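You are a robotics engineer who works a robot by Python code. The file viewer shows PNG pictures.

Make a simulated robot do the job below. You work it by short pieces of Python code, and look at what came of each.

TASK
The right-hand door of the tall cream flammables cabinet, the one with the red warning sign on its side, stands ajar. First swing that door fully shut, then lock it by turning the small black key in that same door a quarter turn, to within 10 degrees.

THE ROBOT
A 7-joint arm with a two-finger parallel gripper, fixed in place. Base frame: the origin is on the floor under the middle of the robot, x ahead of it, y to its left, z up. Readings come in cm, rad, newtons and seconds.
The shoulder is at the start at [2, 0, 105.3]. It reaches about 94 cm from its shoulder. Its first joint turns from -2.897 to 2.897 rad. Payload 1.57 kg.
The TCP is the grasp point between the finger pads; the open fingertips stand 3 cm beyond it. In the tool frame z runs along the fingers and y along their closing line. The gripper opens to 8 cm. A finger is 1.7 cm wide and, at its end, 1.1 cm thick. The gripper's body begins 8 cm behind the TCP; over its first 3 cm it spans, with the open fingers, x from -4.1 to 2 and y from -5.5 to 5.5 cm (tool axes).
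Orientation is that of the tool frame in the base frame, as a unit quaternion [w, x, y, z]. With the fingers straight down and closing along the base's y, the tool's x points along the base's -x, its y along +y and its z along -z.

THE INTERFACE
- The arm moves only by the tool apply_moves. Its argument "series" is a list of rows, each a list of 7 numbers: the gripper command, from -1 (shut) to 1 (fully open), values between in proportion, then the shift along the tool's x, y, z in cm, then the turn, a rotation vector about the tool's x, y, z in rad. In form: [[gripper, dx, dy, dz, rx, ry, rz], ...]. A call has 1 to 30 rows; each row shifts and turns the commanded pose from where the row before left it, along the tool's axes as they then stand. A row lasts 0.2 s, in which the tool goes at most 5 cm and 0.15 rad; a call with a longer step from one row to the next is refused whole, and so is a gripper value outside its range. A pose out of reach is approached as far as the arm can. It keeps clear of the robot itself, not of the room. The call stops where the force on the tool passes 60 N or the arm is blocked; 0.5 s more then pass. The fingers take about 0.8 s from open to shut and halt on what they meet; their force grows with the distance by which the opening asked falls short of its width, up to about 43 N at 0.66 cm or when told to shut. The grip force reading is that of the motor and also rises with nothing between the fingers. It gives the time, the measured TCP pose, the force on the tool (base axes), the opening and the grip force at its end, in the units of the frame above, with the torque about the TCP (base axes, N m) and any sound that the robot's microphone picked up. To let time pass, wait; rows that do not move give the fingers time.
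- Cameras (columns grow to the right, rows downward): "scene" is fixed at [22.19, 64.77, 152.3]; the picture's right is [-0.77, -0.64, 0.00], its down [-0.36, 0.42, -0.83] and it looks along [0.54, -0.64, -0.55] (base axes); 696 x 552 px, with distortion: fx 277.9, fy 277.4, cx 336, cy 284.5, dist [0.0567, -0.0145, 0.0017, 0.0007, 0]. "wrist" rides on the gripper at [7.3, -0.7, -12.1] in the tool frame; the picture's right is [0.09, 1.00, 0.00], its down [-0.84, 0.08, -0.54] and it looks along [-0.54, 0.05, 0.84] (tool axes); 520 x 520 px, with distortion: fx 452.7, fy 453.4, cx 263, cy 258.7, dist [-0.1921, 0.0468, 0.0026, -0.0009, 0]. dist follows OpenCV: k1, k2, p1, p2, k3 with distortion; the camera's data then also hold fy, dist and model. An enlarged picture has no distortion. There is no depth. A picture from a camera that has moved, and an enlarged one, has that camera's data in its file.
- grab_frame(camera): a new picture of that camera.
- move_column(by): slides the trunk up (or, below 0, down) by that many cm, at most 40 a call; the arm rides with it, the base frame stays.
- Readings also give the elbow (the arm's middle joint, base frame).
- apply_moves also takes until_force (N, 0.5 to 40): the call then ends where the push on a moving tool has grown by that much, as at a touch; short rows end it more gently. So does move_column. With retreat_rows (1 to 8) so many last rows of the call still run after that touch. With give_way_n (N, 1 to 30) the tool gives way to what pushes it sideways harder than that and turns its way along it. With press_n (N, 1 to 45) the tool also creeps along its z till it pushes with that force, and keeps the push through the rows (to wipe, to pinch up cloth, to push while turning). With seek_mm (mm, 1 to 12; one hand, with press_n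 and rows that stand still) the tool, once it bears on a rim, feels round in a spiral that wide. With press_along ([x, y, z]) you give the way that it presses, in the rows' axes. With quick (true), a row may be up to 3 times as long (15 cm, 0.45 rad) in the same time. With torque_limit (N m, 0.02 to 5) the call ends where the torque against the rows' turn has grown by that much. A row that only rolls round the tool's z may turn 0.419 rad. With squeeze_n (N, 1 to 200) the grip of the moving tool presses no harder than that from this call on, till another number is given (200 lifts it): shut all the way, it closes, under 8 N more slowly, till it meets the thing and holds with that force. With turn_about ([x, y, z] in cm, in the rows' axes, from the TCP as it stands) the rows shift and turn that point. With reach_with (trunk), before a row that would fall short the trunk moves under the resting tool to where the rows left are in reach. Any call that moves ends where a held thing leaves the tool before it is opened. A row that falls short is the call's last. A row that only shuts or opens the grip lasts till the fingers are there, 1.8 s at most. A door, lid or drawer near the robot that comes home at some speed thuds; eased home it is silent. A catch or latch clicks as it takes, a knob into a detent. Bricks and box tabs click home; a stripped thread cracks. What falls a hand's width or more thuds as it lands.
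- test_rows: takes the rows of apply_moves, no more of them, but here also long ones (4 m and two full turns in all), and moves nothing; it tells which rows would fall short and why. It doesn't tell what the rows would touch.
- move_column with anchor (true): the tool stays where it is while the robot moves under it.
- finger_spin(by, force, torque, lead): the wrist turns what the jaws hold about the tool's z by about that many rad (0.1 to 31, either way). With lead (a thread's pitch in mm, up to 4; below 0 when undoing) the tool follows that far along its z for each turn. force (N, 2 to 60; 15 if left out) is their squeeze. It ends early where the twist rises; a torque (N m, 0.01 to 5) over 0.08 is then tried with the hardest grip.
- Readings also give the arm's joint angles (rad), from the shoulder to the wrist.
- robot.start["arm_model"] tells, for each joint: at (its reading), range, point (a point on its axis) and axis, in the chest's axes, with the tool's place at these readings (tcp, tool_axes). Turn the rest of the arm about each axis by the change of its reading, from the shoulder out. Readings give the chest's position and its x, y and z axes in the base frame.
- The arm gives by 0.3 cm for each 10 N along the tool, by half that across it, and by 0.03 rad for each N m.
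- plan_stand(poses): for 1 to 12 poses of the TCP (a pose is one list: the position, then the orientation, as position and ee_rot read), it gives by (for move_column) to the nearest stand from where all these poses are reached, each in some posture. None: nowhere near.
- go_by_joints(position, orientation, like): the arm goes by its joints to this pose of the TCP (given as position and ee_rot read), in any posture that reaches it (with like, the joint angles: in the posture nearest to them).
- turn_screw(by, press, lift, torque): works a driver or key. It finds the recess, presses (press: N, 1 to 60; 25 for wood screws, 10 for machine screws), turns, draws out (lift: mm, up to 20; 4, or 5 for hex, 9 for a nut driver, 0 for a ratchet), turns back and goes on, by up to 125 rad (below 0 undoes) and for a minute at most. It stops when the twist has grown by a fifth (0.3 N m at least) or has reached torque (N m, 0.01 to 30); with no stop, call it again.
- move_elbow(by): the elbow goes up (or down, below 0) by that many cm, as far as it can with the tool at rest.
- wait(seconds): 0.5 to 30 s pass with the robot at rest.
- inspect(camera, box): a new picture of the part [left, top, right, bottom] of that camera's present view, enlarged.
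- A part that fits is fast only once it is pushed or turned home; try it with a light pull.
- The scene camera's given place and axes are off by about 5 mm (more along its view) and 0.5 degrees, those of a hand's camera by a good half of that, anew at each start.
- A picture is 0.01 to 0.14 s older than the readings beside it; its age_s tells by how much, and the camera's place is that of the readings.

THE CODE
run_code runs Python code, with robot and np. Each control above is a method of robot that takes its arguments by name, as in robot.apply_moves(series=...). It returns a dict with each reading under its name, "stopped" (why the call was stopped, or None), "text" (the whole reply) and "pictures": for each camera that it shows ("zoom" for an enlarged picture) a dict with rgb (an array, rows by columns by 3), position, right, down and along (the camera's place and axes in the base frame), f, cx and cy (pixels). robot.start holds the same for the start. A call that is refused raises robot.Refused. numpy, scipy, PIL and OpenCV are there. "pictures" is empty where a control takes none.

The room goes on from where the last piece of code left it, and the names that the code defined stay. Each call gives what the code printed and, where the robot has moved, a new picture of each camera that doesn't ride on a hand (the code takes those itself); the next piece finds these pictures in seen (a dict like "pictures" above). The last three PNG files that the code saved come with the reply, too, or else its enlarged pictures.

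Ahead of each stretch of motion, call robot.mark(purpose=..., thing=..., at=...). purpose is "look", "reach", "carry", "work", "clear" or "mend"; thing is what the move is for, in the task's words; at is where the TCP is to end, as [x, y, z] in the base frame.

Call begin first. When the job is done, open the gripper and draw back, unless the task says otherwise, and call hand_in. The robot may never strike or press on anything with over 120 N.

Request:
begin()

```text
The code runs in /workdir/runs/start0.
t: 0.0
position: [35.36, -21.08, 133.46]
ee_rot: [0.0, 0.0, 1.0, -0.001]
wrist_force: [0.8, -0.1, -0.7]
torque: [0.02, -0.01, -0.02]
gripper_width: 8.0
grip_force: 0.1
joint angles: [0.602, 0.117, 0.044, 1.105, -0.005, 1.92, -0.56]
elbow: [8.31, -3.96, 140.9]
trunk travel left (down, up): [-6.8, 4.7]
chest position: [0.04, -0.05, 105.3]
chest axes: [[1.0, 0.0002, 0.0], [-0.0002, 1.0, 0.0], [0.0, 0.0, 1.0]]
at 0 s; pictures: scene
```

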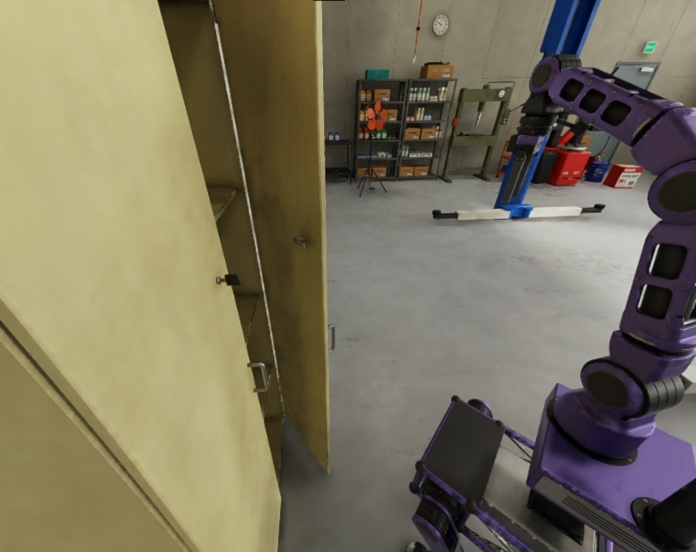

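```python
import numpy as np, cv2, json
from PIL import Image
print(robot.start.keys())
print(robot.start['arm_model'])
s=robot.grab_frame(camera='scene'); w=robot.grab_frame(camera='wrist')
print({k:v for k,v in s['pictures']['scene'].items() if k!='rgb'})
print({k:v for k,v in w['pictures']['wrist'].items() if k!='rgb'})
Image.fromarray(s['pictures']['scene']['rgb']).resize((1392,1104),Image.LANCZOS).save('s0.png')
Image.fromarray(w['pictures']['wrist']['rgb']).save('w0.png')
z=robot.inspect(camera='scene',box=[190,200,370,400])
Image.fromarray(z['pictures']['zoom']['rgb']).save('z0.png')
print({k:v for k,v in z['pictures']['zoom'].items() if k!='rgb'}, z['pictures']['zoom']['rgb'].shape)
S0=s['pictures']['scene'];W0=w['pictures']['wrist']
```

```text
dict_keys(['stopped', 'text', 't', 'position', 'ee_rot', 'wrist_force', 'torque', 'gripper_width', 'grip_force', 'joint angles', 'elbow', 'trunk travel left (down, up)', 'chest position', 'chest axes', 'pictures', 'arm_model'])
{'at': [0.60196, 0.11764, 0.04294, 1.10479, -0.00524, 1.91916, -0.56095], 'range': [[-2.86234, 2.86234], [-1.46608, 2.05949], [-2.56563, 2.56563], [0.03491, 2.56563], [-2.86234, 2.86234], [-2.00713, 2.00713], [-3.00197, 3.00197]], 'point': [[2.0, 0.0, -15.0], [2.0, 0.0, 0.0], [3.05, -0.72, 10.73], [8.52, -4.29, 35.33], [16.38, -9.25, 42.54], [35.32, -21.16, 50.66], [35.32, -21.16, 43.66]], 'axis': [[0.0, 0.0, -1.0], [0.5662, 0.8243, 0.0], [0.0968, -0.0665, 0.9931], [0.5306, 0.8476, 0.005], [0.7958, -0.5002, 0.3414], [0.5322, 0.8466, 0.0001], [0.0001, 0.0001, -1.0]], 'slides': [False, False, False, False, False, False, False], 'tcp': [35.32, -21.16, 28.16], 'tool_axes': [[-1.0, 0.0002, -0.0001], [0.0002, 1.0, 0.0001], [0.0001, 0.0001, -1.0]]}
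{'position': array([ 22.19,  64.77, 152.3 ]), 'right': array([-0.7659, -0.6429,  0.    ]), 'down': array([-0.3554,  0.4233, -0.8334]), 'along': array([ 0.5358, -0.6383, -0.5527]), 'f': 277.9, 'cx': 336.0, 'cy': 284.5, 'fy': 277.4, 'dist': array([ 0.0567, -0.0145,  0.0017,  0.0007,  0.    ]), 'model': 'radial', 'age_s': 0.043}
{'position': array([ 28.  , -21.91, 145.59]), 'right': array([-9.330e-02,  9.957e-01,  8.000e-04]), 'down': array([0.8366, 0.0779, 0.5423]), 'along': array([ 0.5399,  0.0513, -0.8402]), 'f': 452.7, 'cx': 263.0, 'cy': 258.7, 'fy': 453.4, 'dist': array([-0.1921,  0.0468,  0.0026, -0.0009,  0.    ]), 'model': 'radial', 'age_s': 0.025}
{'position': array([ 22.19,  64.77, 152.3 ]), 'right': array([-0.7659, -0.6429,  0.    ]), 'down': array([-0.3554,  0.4233, -0.8334]), 'along': array([ 0.5358, -0.6383, -0.5527]), 'f': 768.7, 'cx': 500.2, 'cy': 232.9, 'age_s': 0.043} (549, 696, 3)
at 0 s; pictures: s0.png, w0.png, z0.png
```

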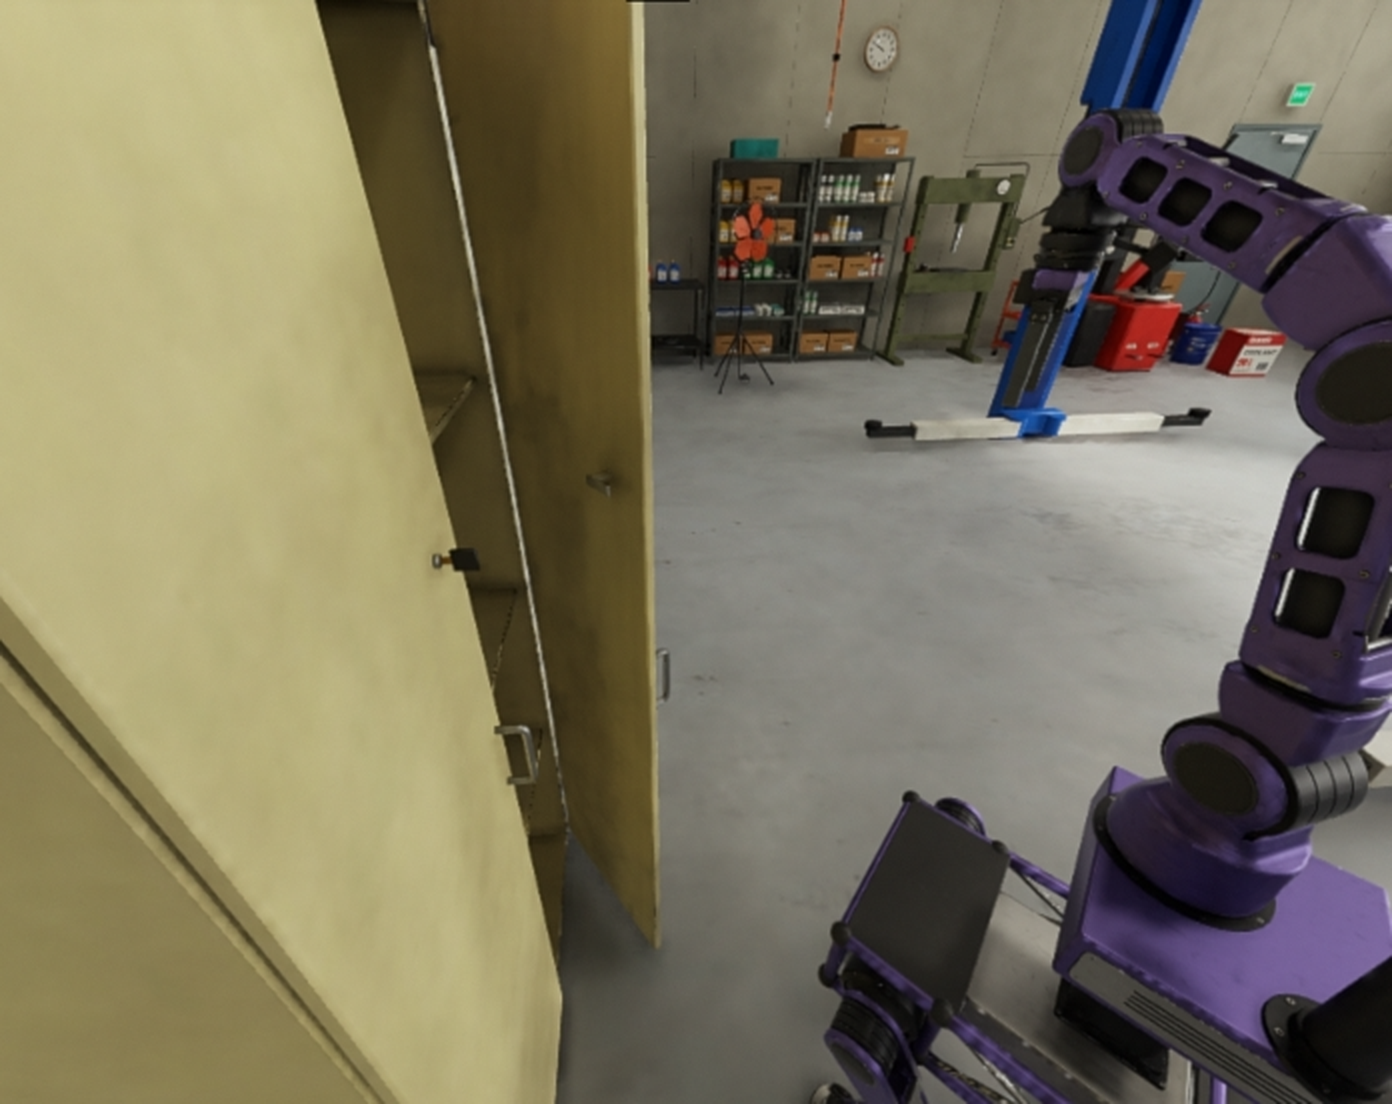

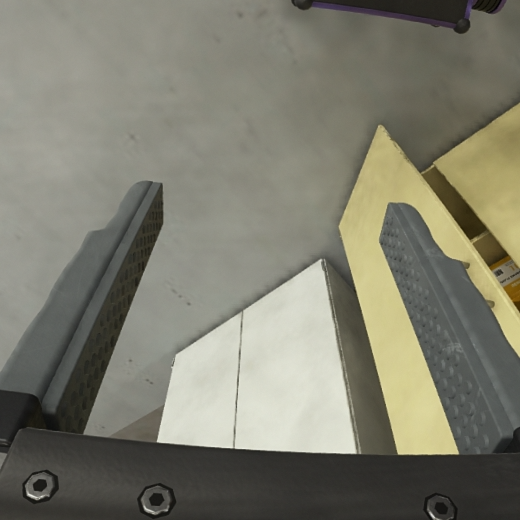

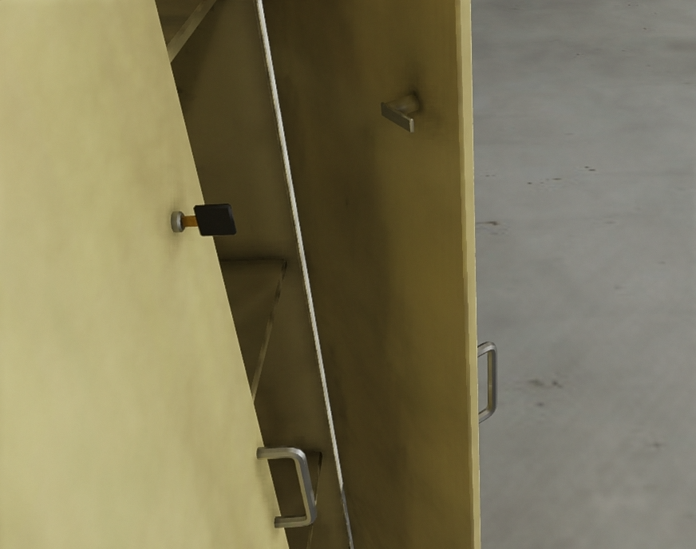

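```python
from scipy.spatial.transform import Rotation as Rot
def ray(P,u,v):
    if 'dist' in P and P['dist'] is not None:
        K=np.array([[P['f'],0,P['cx']],[0,P.get('fy',P['f']),P['cy']],[0,0,1]])
        x,y=cv2.undistortPointsIter(np.array([[[u,v]]],float),K,np.array(P['dist'],float),None,None,(cv2.TERM_CRITERIA_COUNT,50,0))[0,0]
    else:
        x,y=(u-P['cx'])/P['f'],(v-P['cy'])/P['f']
    d=np.array(P['right'])*x+np.array(P['down'])*y+np.array(P['along'])
    return np.array(P['position'],float),d/np.linalg.norm(d)
def proj(P,X):
    d=np.array(X,float)-P['position']
    c=np.array([d@P['right'],d@P['down'],d@P['along']])
    K=np.array([[P['f'],0,P['cx']],[0,P.get('fy',P['f']),P['cy']],[0,0,1]])
    dist=np.array(P['dist'],float) if 'dist' in P else np.zeros(5)
    return cv2.projectPoints(c.reshape(1,3),np.zeros(3),np.zeros(3),K,dist)[0].ravel()
def tri(*rs):
    A=np.zeros((3,3));b=np.zeros(3)
    for o,d in rs:
        M=np.eye(3)-np.outer(d,d);A+=M;b+=M@o
    X=np.linalg.solve(A,b)
    return X,[round(float(np.linalg.norm(np.cross(X-o,d))),2) for o,d in rs]
def atz(r,z):
    o,d=r;return o+d*(z-o[2])/d[2]
np.set_printoptions(precision=3,suppress=True)
print('free', tri(ray(S0,329,474),ray(W0,381,125)))
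print('leftfree', tri(ray(S0,281,498),ray(W0,434,163)))
print('hinge', tri(ray(S0,284,416),ray(W0,339,230)))
for p in [(381,125),(434,163),(339,230),(324,259),(175,354),(519,103)]:
    print(p,atz(ray(W0,*p),0),atz(ray(W0,*p),5))
zs=[]
for i,(cam,box) in enumerate([('wrist',[320,100,520,320]),('scene',[250,390,370,530]),('scene',[130,0,400,220])]):
    z=robot.inspect(camera=cam,box=box)['pictures']['zoom'];zs.append(z)
    Image.fromarray(z['rgb']).save(f'z{i}.png')
```

```text
free (array([64.391, 19.499,  4.952]), [0.11, 0.11])
leftfree (array([74.332, 39.99 ,  6.071]), [0.06, 0.06])
hinge (array([104.551,  13.258,   1.972]), [0.65, 0.65])
(381, 125) [65.55  20.943  0.   ] [64.261 19.471  5.   ]
(434, 163) [76.417 42.696  0.   ] [74.754 40.477  5.   ]
(339, 230) [106.353  13.822   0.   ] [103.663  12.595   5.   ]
(324, 259) [119.505  10.343   0.   ] [116.362   9.236   5.   ]
(175, 354) [175.938 -47.702   0.   ] [170.858 -46.816   5.   ]
(519, 103) [50.833 67.543  0.   ] [50.048 64.471  5.   ]
at 0 s; pictures: z0.png, z1.png, z2.png
```

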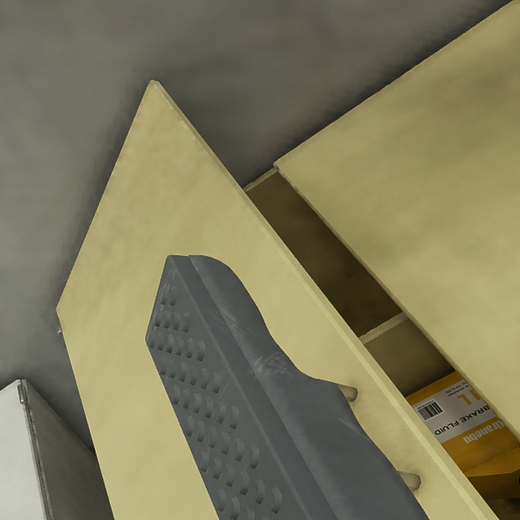

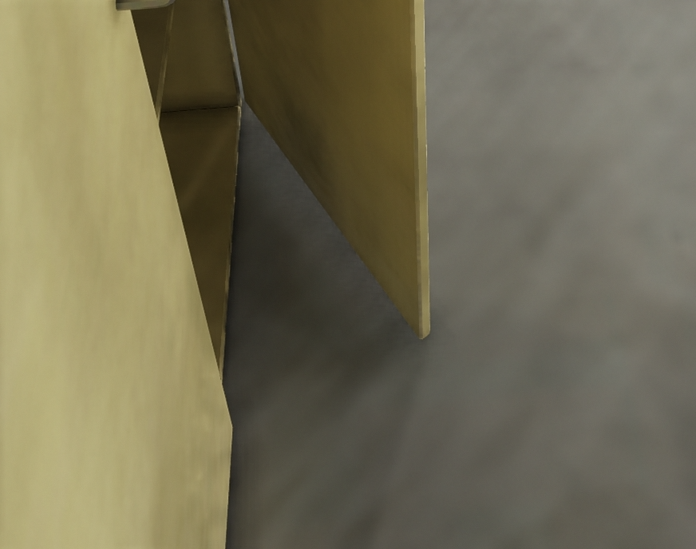

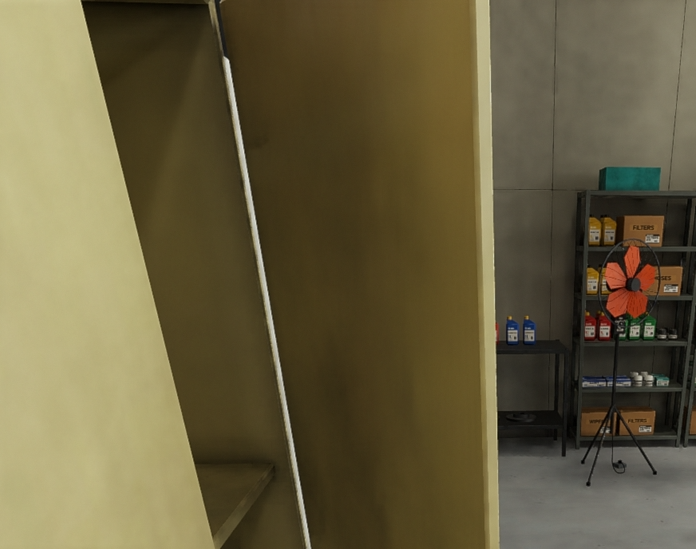

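```python
H=np.array([103.4,12.5,0]);F=np.array([64.3,19.4,0]);L=np.array([74.5,40.2,0])
def plane(r,p,n):
    o,d=r;return o+d*((p-o)@n)/(d@n)
a=np.radians(136);u0=np.array([np.cos(a),np.sin(a),0]);n0=np.array([np.sin(a),-np.cos(a),0])
a=np.radians(170);u1=np.array([np.cos(a),np.sin(a),0]);n1=np.array([np.sin(a),-np.cos(a),0])
print(n0,n1)
for nm,p in [('lock',(217,281)),('h1',(248,365)),('h2',(254,391))]:
    X=plane(ray(S0,*p),L,n0);print(nm,X,(X-L)@u0)
X=plane(ray(S0,304,238),H+1.8*n1,n1);print(X,(X-H)@u1)
zs=[]
for i,(cam,box) in enumerate([('scene',[275,220,335,265]),('scene',[200,258,260,303]),('scene',[230,310,350,405])]):
    z=robot.inspect(camera=cam,box=box)['pictures']['zoom'];zs.append(z)
    Image.fromarray(z['rgb']).save(f'z{i}.png')
```

```text
[0.695 0.719 0.   ] [0.174 0.985 0.   ]
lock [ 70.486  44.076 122.052] 5.5795182805690136
h1 [74.296 40.397 91.083] 0.28376105345228403
h2 [74.062 40.623 80.179] 0.6090010606466225
[ 70.147  20.191 123.306] 34.08344276659216
at 0 s; pictures: z0.png, z1.png, z2.png
```

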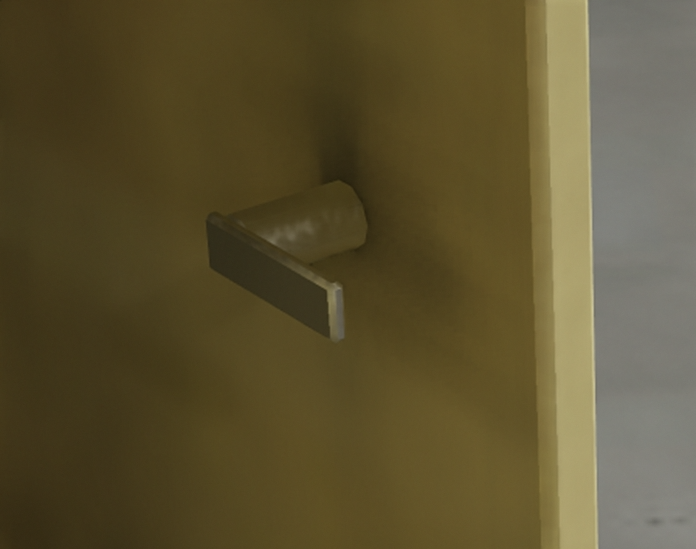

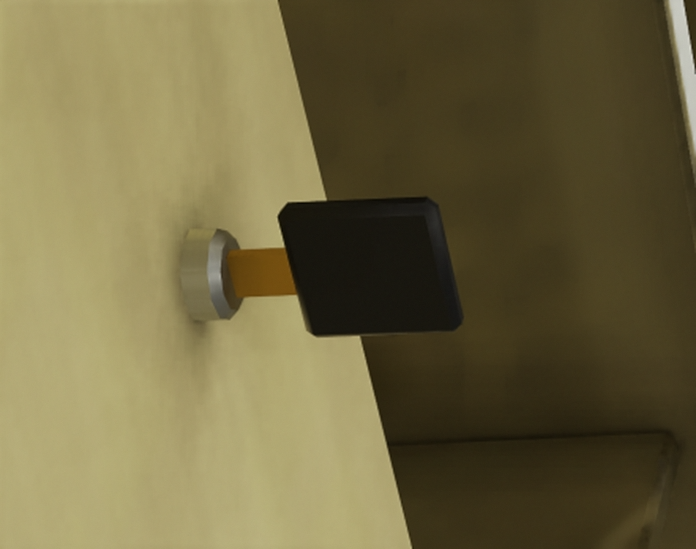

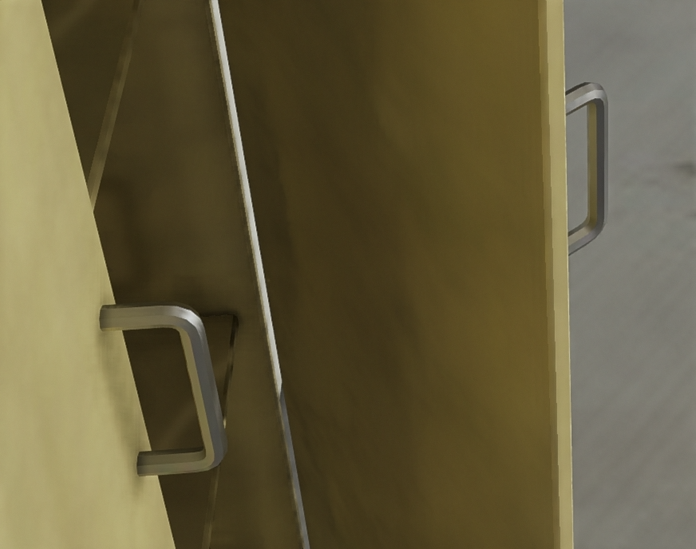

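```python
def q2R(q): return Rot.from_quat([q[1],q[2],q[3],q[0]])
def R2q(R):
    q=R.as_quat();return [float(q[3]),float(q[0]),float(q[1]),float(q[2])]
def pose(r): return np.array(r['position'],float),q2R(r['ee_rot'])
def Rtool(az,pitch=0,roll=0):
    az,pitch=np.radians(az),np.radians(pitch)
    z=np.array([np.cos(az)*np.cos(pitch),np.sin(az)*np.cos(pitch),np.sin(pitch)])
    y=np.array([-np.sin(az),np.cos(az),0]);x=np.cross(y,z)
    return Rot.from_matrix(np.c_[x,y,z])*Rot.from_rotvec([0,0,np.radians(roll)])
def rows_from(p,R,poses,g):
    rows=[]
    gs=g if hasattr(g,'__len__') else [g]*len(poses)
    for (p2,R2),gg in zip(poses,gs):
        rows.append([float(gg)]+[float(v) for v in R.inv().apply(p2-p)]+[float(v) for v in (R.inv()*R2).as_rotvec()])
        p,R=p2,R2
    return rows
def interp(p,R,p2,R2,n):
    rv=(R.inv()*R2).as_rotvec()
    return [(p+(p2-p)*t,R*Rot.from_rotvec(rv*t)) for t in np.arange(1,n+1)/n]
def show(r): print(r['text'])
p,R=pose(robot.start)
K1=H+34*u1+[0,0,123];K0=H+34*u0+[0,0,123]
way=[(np.array([58,0,123.]),Rtool(60,-8)),(K1-11*n1,Rtool(80)),(K1-3*n1,Rtool(80)),(K0-3*n0,Rtool(46))]
print([(w[0]) for w in way], (R.inv()*way[0][1]).magnitude())
for roll in (90,-90):
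    ps=interp(p,R,*way[0],14)+interp(*way[0],*way[1],4)+way[2:3]+interp(*way[2],*way[3],4)+[(K0-3*n0,Rtool(46,0,roll))]
    t=robot.test_rows(series=rows_from(p,R,ps,1));print(t)
```

```text
[array([ 58.,   0., 123.]), array([ 68.006,   7.571, 123.   ]), array([ 69.396,  15.45 , 123.   ]), array([ 76.858,  33.96 , 123.   ])] 1.7178036646184267
{'stopped': None, 'text': 'every row is in reach', 'every row is in reach': '', 'pictures': {}}
{'stopped': None, 'text': 'every row is in reach', 'every row is in reach': '', 'pictures': {}}
at 0 s; pictures: scene
```

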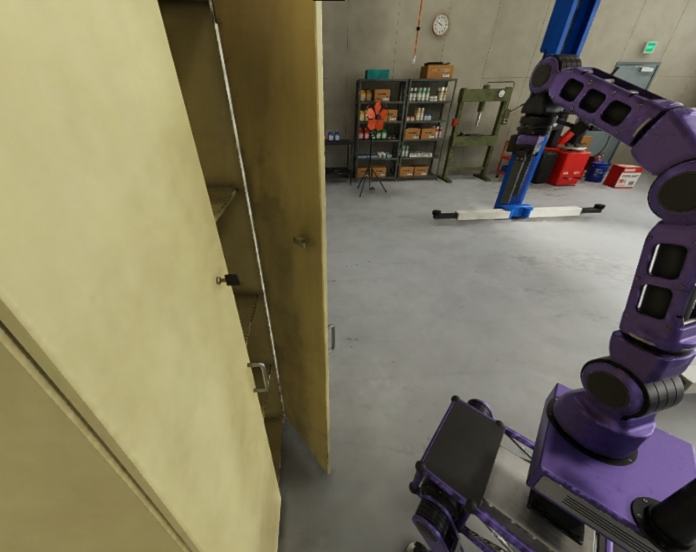

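```python
robot.mark(purpose='reach',thing='right-hand door of the flammables cabinet',at=[58,0,123])
ps=interp(p,R,*way[0],14)
r=robot.apply_moves(series=rows_from(p,R,ps,np.linspace(1,0.25,15)[1:]));show(r)
W1=robot.grab_frame(camera='wrist')['pictures']['wrist']
Image.fromarray(W1['rgb']).resize((1040,1040),Image.LANCZOS).save('w1.png')
print(proj(W1,K1))
```

```text
t: 3.5
position: [57.73, 0.14, 123.04]
ee_rot: [0.569, -0.377, 0.654, 0.328]
wrist_force: [0.0, 0.1, -1.1]
torque: [-0.02, 0.01, -0.04]
gripper_width: 4.89
grip_force: 0.0
joint angles: [0.569, 0.349, 0.206, 1.674, 1.445, 1.347, -1.997]
elbow: [15.13, -7.7, 137.77]
joints allow a turn about the tool's z of: [4.887, -0.873]
trunk travel left (down, up): [-6.8, 4.7]
chest position: [0.03, -0.04, 105.3]
chest axes: [[1.0, 0.0, 0.0002], [0.0, 1.0, -0.0001], [-0.0002, 0.0001, 1.0]]
[243.682 131.031]
at 4 s; pictures: scene, w1.png
```

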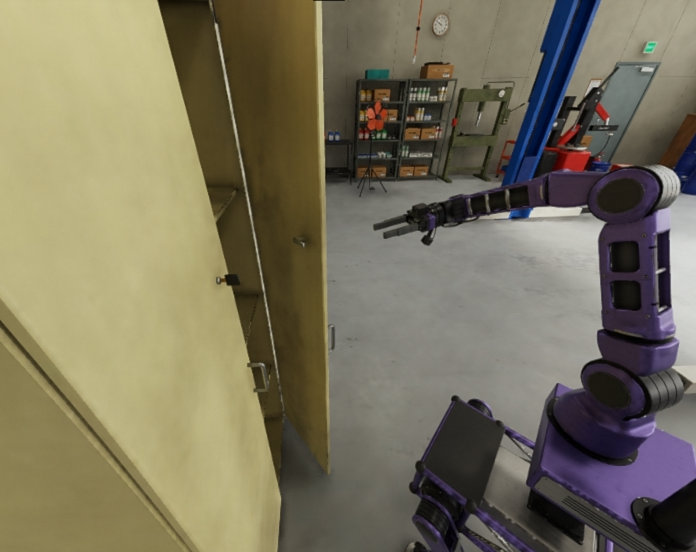

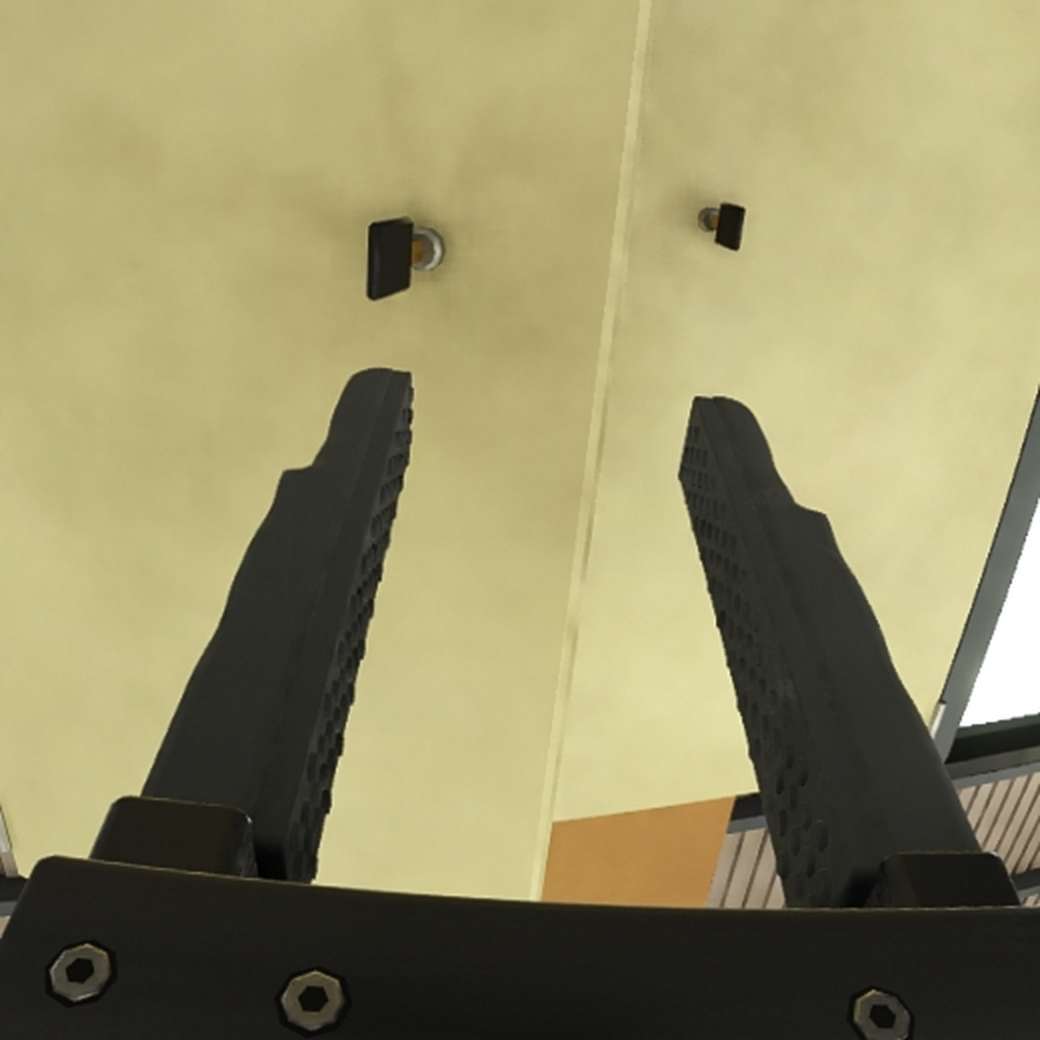

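```python
ZS_cam,ZS_lkey=zs[0],zs[1]
Z1r=robot.inspect(camera='wrist',box=[160,85,247,172])['pictures']['zoom']
Z1l=robot.inspect(camera='wrist',box=[300,70,387,157])['pictures']['zoom']
def sv(P,n,s=2):
    h,w=P['rgb'].shape[:2]
    Image.fromarray(P['rgb']).resize((w*s,h*s),Image.LANCZOS).save(n)
sv(Z1r,'a.png');sv(Z1l,'b.png')
print(Z1r['rgb'].shape)
```

```text
(520, 520, 3)
at 4 s; pictures: a.png, b.png
```

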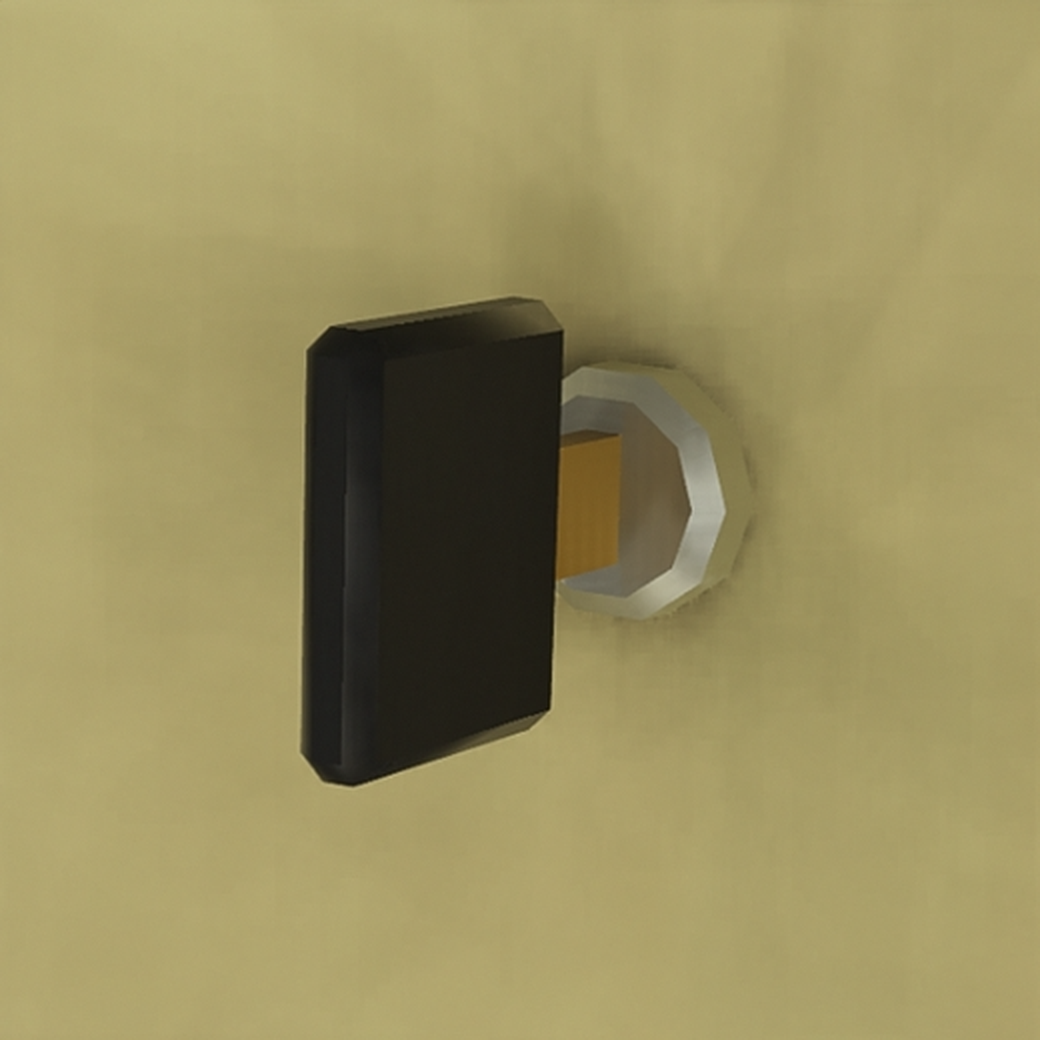

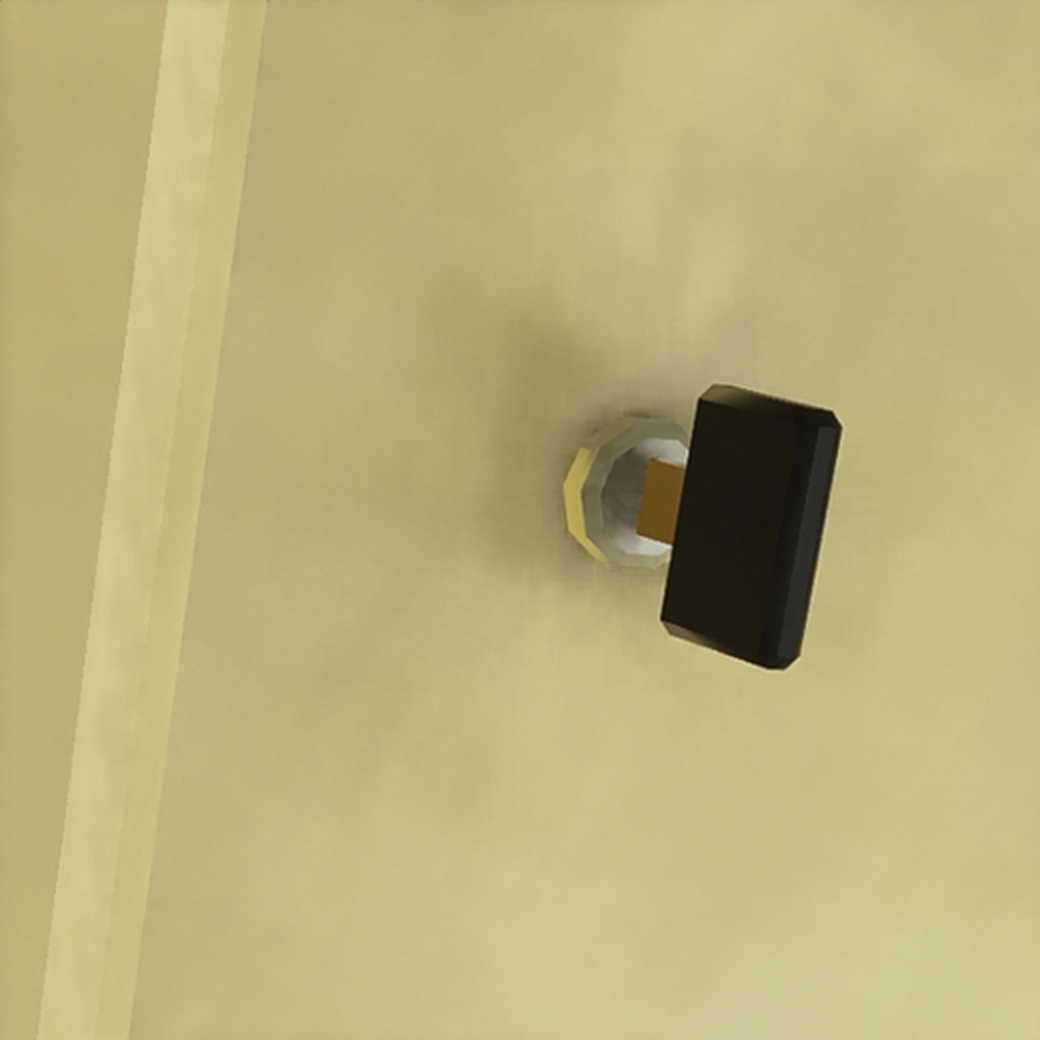

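```python
def r2(P,u,v): return ray(P,(u-0.5)/2,(v-0.5)/2)
Lf,e=tri(r2(Z1l,650,496),ray(ZS_lkey,230,273));print('left lock face',Lf,e)
Lt,e=tri(r2(Z1l,815,541),ray(ZS_lkey,451,264));print('left key tip',Lt,e,np.linalg.norm(Lt-Lf),np.degrees(np.arctan2(*(Lf-Lt)[[1,0]])))
print('tip top',tri(r2(Z1l,783,669),ray(ZS_lkey,428,199)),'tip bot',tri(r2(Z1l,828,412),ray(ZS_lkey,455,330)))
print('bow inner top',tri(r2(Z1l,672,636),ray(ZS_lkey,285,204)))
# right lock: face at the same height, and ~2.3cm out of inner face
o,d=r2(Z1r,603,497)
for dd in (1.8,2.3,2.8):
    o2,d2=ray(ZS_cam,345,214)
    print(dd,tri((o,d),(o2-dd*n1,d2)))
print(atz((o,d),Lf[2]))
```

```text
left lock face [ 69.351  43.963 122.534] [0.06, 0.06]
left key tip [ 66.731  41.444 122.531] [0.09, 0.09] 3.634320123509871 43.87786630607583
tip top (array([ 66.83 ,  41.537, 123.836]), [0.06, 0.06]) tip bot (array([ 66.866,  41.568, 121.243]), [0.06, 0.06])
bow inner top (array([ 68.553,  43.12 , 123.837]), [0.03, 0.03])
1.8 (array([ 71.637,  16.446, 122.482]), [0.16, 0.16])
2.3 (array([ 71.418,  16.086, 122.486]), [0.09, 0.09])
2.8 (array([ 71.198,  15.725, 122.489]), [0.02, 0.02])
[ 71.309  15.871 122.534]
at 4 s; pictures: none, as the robot has not moved
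```

```python
Rf=np.array([71.3,15.9,122.5])
p,R=pose(r)
tgt=Rf-10*n1
robot.mark(purpose='reach',thing='right-hand door of the flammables cabinet',at=list(map(float,tgt)))
r=robot.apply_moves(series=rows_from(p,R,interp(p,R,tgt,Rtool(80),6),0.1));show(r)
W2=robot.grab_frame(camera='wrist')['pictures']['wrist'];sv(W2,'w2.png')
c=proj(W2,Rf-1.8*n1);print(c)
Z2r=robot.inspect(camera='wrist',box=[int(c[0]-55),int(c[1]-55),int(c[0]+55),int(c[1]+55)])['pictures']['zoom'];sv(Z2r,'a.png')
```

```text
t: 5.2
position: [69.67, 6.0, 122.48]
ee_rot: [0.54, -0.455, 0.542, 0.456]
wrist_force: [-0.7, -0.9, -0.3]
torque: [0.03, 0.01, 0.0]
gripper_width: 4.41
grip_force: 0.0
joint angles: [0.365, 0.934, 0.293, 0.805, 1.335, 1.553, -1.71]
elbow: [31.36, -10.17, 123.88]
joints allow a turn about the tool's z of: [4.712, -1.222]
trunk travel left (down, up): [-6.8, 4.7]
chest position: [0.01, -0.05, 105.3]
chest axes: [[1.0, 0.0, 0.0003], [0.0, 1.0, 0.0], [-0.0003, 0.0, 1.0]]
[264.811 156.784]
at 5 s; pictures: scene, w2.png, a.png
```

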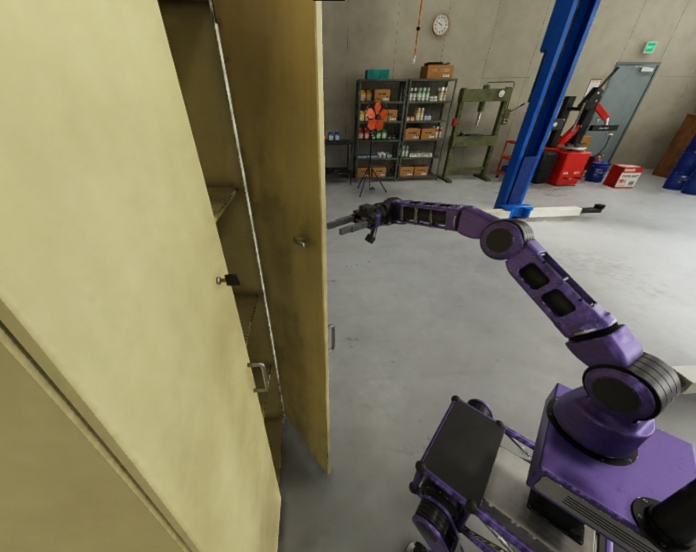

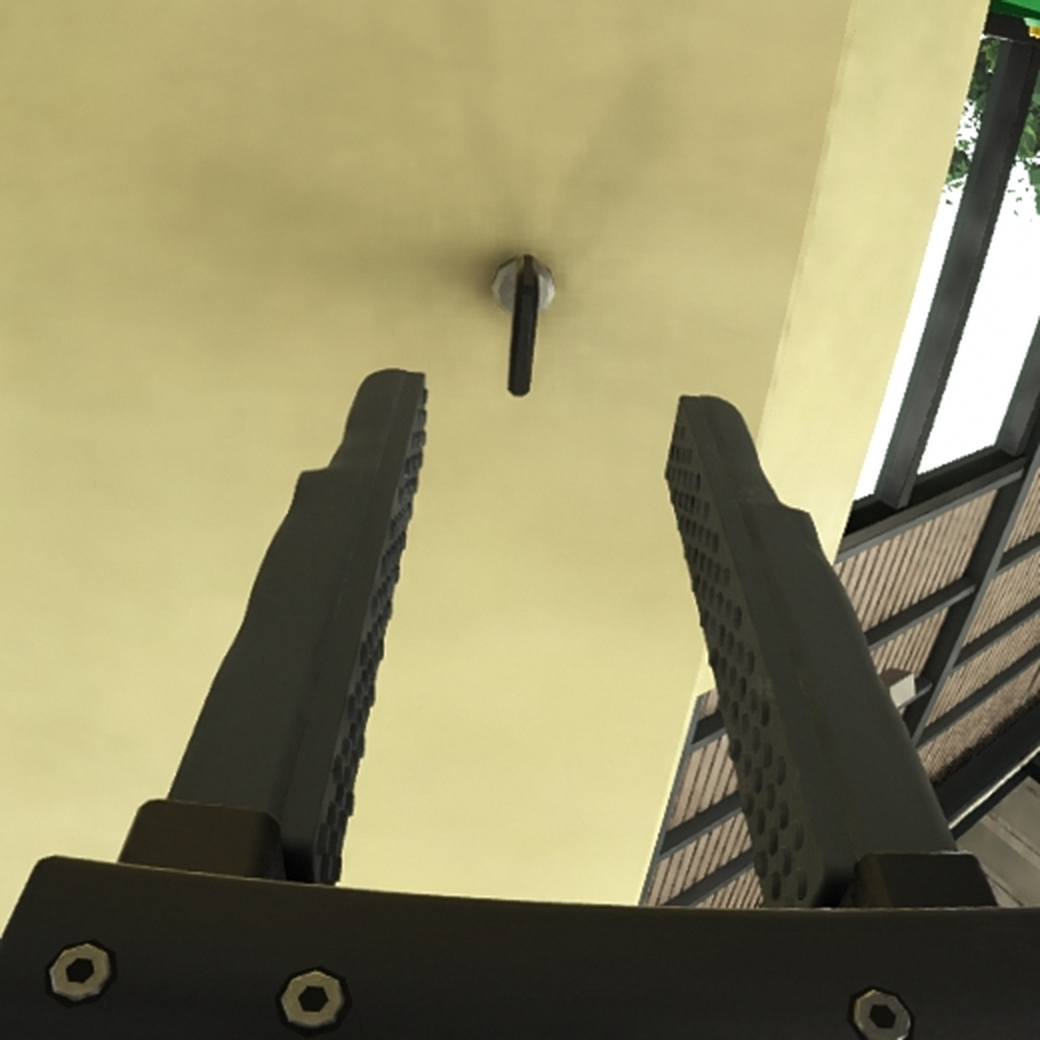

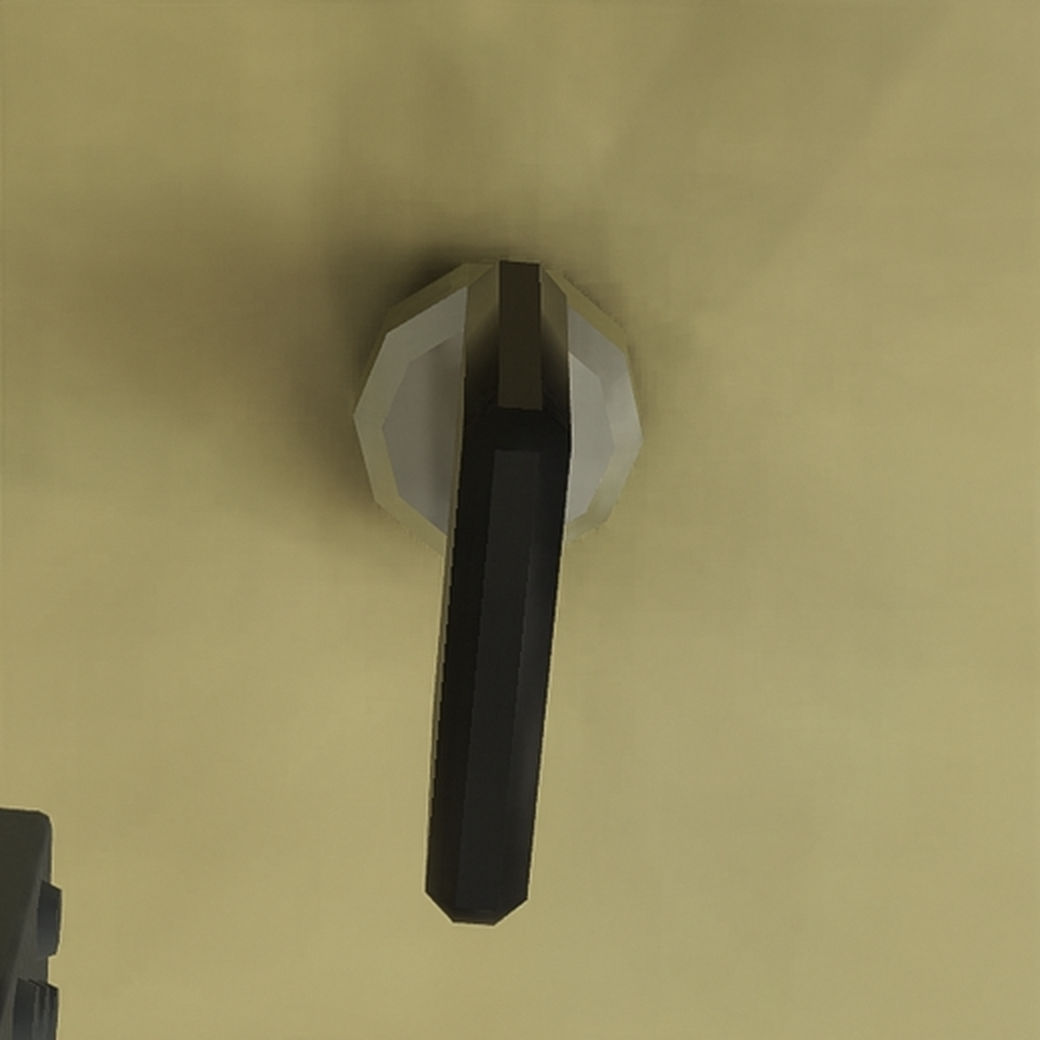

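```python
Rf,e=tri(r2(Z1r,603,497),r2(Z2r,497,440));print('face',Rf,e)
X,e=tri(r2(Z1r,692,510),r2(Z2r,613,449));print('face side',X,e)
Ta,e=tri(r2(Z1r,340,765),r2(Z2r,496,912));print('tip top',Ta,e)
Tb,e=tri(r2(Z1r,347,360),r2(Z2r,539,452));print('tip bot',Tb,e)
Tc,e=tri(r2(Z1r,542,300),r2(Z2r,540,264));print('inner bot',Tc,e)
Td,e=tri(r2(Z1r,360,331),r2(Z2r,542,410));print('outer bot',Td,e)
print('axis az',np.degrees(np.arctan2(*(Tc-Td)[[1,0]])))
# free edge (vertical line) from W1, W2
def bearing(P,u,v):
    o,d=r2(P,u,v);d=d.copy();d[2]=0;o=o.copy();o[2]=0;return o,d/np.linalg.norm(d)
print('edge',tri(bearing(W1,612,230),bearing(W2,792,290)),tri(bearing(W1,533,890),bearing(W2,642,890)))
p,R=pose(r)
print('key in tool',R.inv().apply(Rf-p),R.inv().apply((Ta+Tb)/2-p))
# fingertips in the tool frame (camera check)
for uv in [(423,374),(681,396)]:
    o,d=r2(W2,*uv);o=R.inv().apply(o-p);d=R.inv().apply(d);print(o+d*(3-o[2])/d[2])
# hinge estimates
for zb in (4,5,6):
    f=atz(ray(W0,378.6,125),zb);h=atz(ray(W0,339,230),zb);l=atz(ray(W0,434,163),zb);l2=atz(ray(W0,519,103),zb)
    print(zb,f,h,l,np.degrees(np.arctan2(*(f-h)[[1,0]])),np.degrees(np.arctan2(*(l2-l)[[1,0]])),np.linalg.norm(f-h),np.linalg.norm(l-h))
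# left door top edge in W1
a1=plane(r2(W1,553,821),Lf+.7*n0,n0);print(a1,plane(r2(W1,755,794),Lf+.7*n0,n0))
```

```text
face [ 71.45   16.041 122.607] [0.04, 0.04]
face side [ 70.809  16.125 122.596] [0.04, 0.04]
tip top [ 70.724  12.423 123.759] [0.05, 0.05]
tip bot [ 70.738  12.452 121.436] [0.03, 0.03]
inner bot [ 71.148  14.892 121.279] [0.03, 0.03]
outer bot [ 70.763  12.6   121.286] [0.02, 0.02]
axis az 80.45399368119944
edge (array([64.573, 17.538,  0.   ]), [0.0, 0.0]) (array([64.365, 17.672,  0.   ]), [0.0, 0.0])
key in tool [-0.14  -0.043 10.197] [-0.125  0.052  6.524]
[ 0.549 -1.958  3.   ]
[0.547 2.813 3.   ]
4 [64.618 18.981  4.   ] [104.201  12.841   4.   ] [75.086 40.921  4.   ] 171.1816985857005 135.8369182431429 40.056268934879355 40.449449458831076
5 [64.359 18.692  5.   ] [103.663  12.595   5.   ] [74.754 40.477  5.   ] 171.18169858570053 135.8369182431429 39.77336570064758 40.163769329875436
6 [64.101 18.404  6.   ] [103.124  12.35    6.   ] [74.421 40.033  6.   ] 171.18169858570053 135.83691824314286 39.49046246641578 39.878089200919774
[ 73.344  41.08  170.838] [ 59.654  54.3   170.919]
at 5 s; pictures: none, as the robot has not moved
```

```python
ZfL=robot.inspect(camera='wrist',box=[120,165,240,285])['pictures']['zoom'];sv(ZfL,'a.png')
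ZfR=robot.inspect(camera='wrist',box=[310,180,430,300])['pictures']['zoom'];sv(ZfR,'b.png')
ZfA=robot.inspect(camera='wrist',box=[40,100,520,500])['pictures']['zoom']
def svg(P,n,s=2,g=0.5):
    h,w=P['rgb'].shape[:2]
    Image.fromarray((255*(P['rgb']/255.)**g).astype(np.uint8)).resize((w*s,h*s),Image.LANCZOS).save(n)
svg(ZfL,'a.png');svg(ZfR,'b.png');svg(ZfA,'c.png')
```

```text
at 5 s; pictures: a.png, b.png, c.png
```

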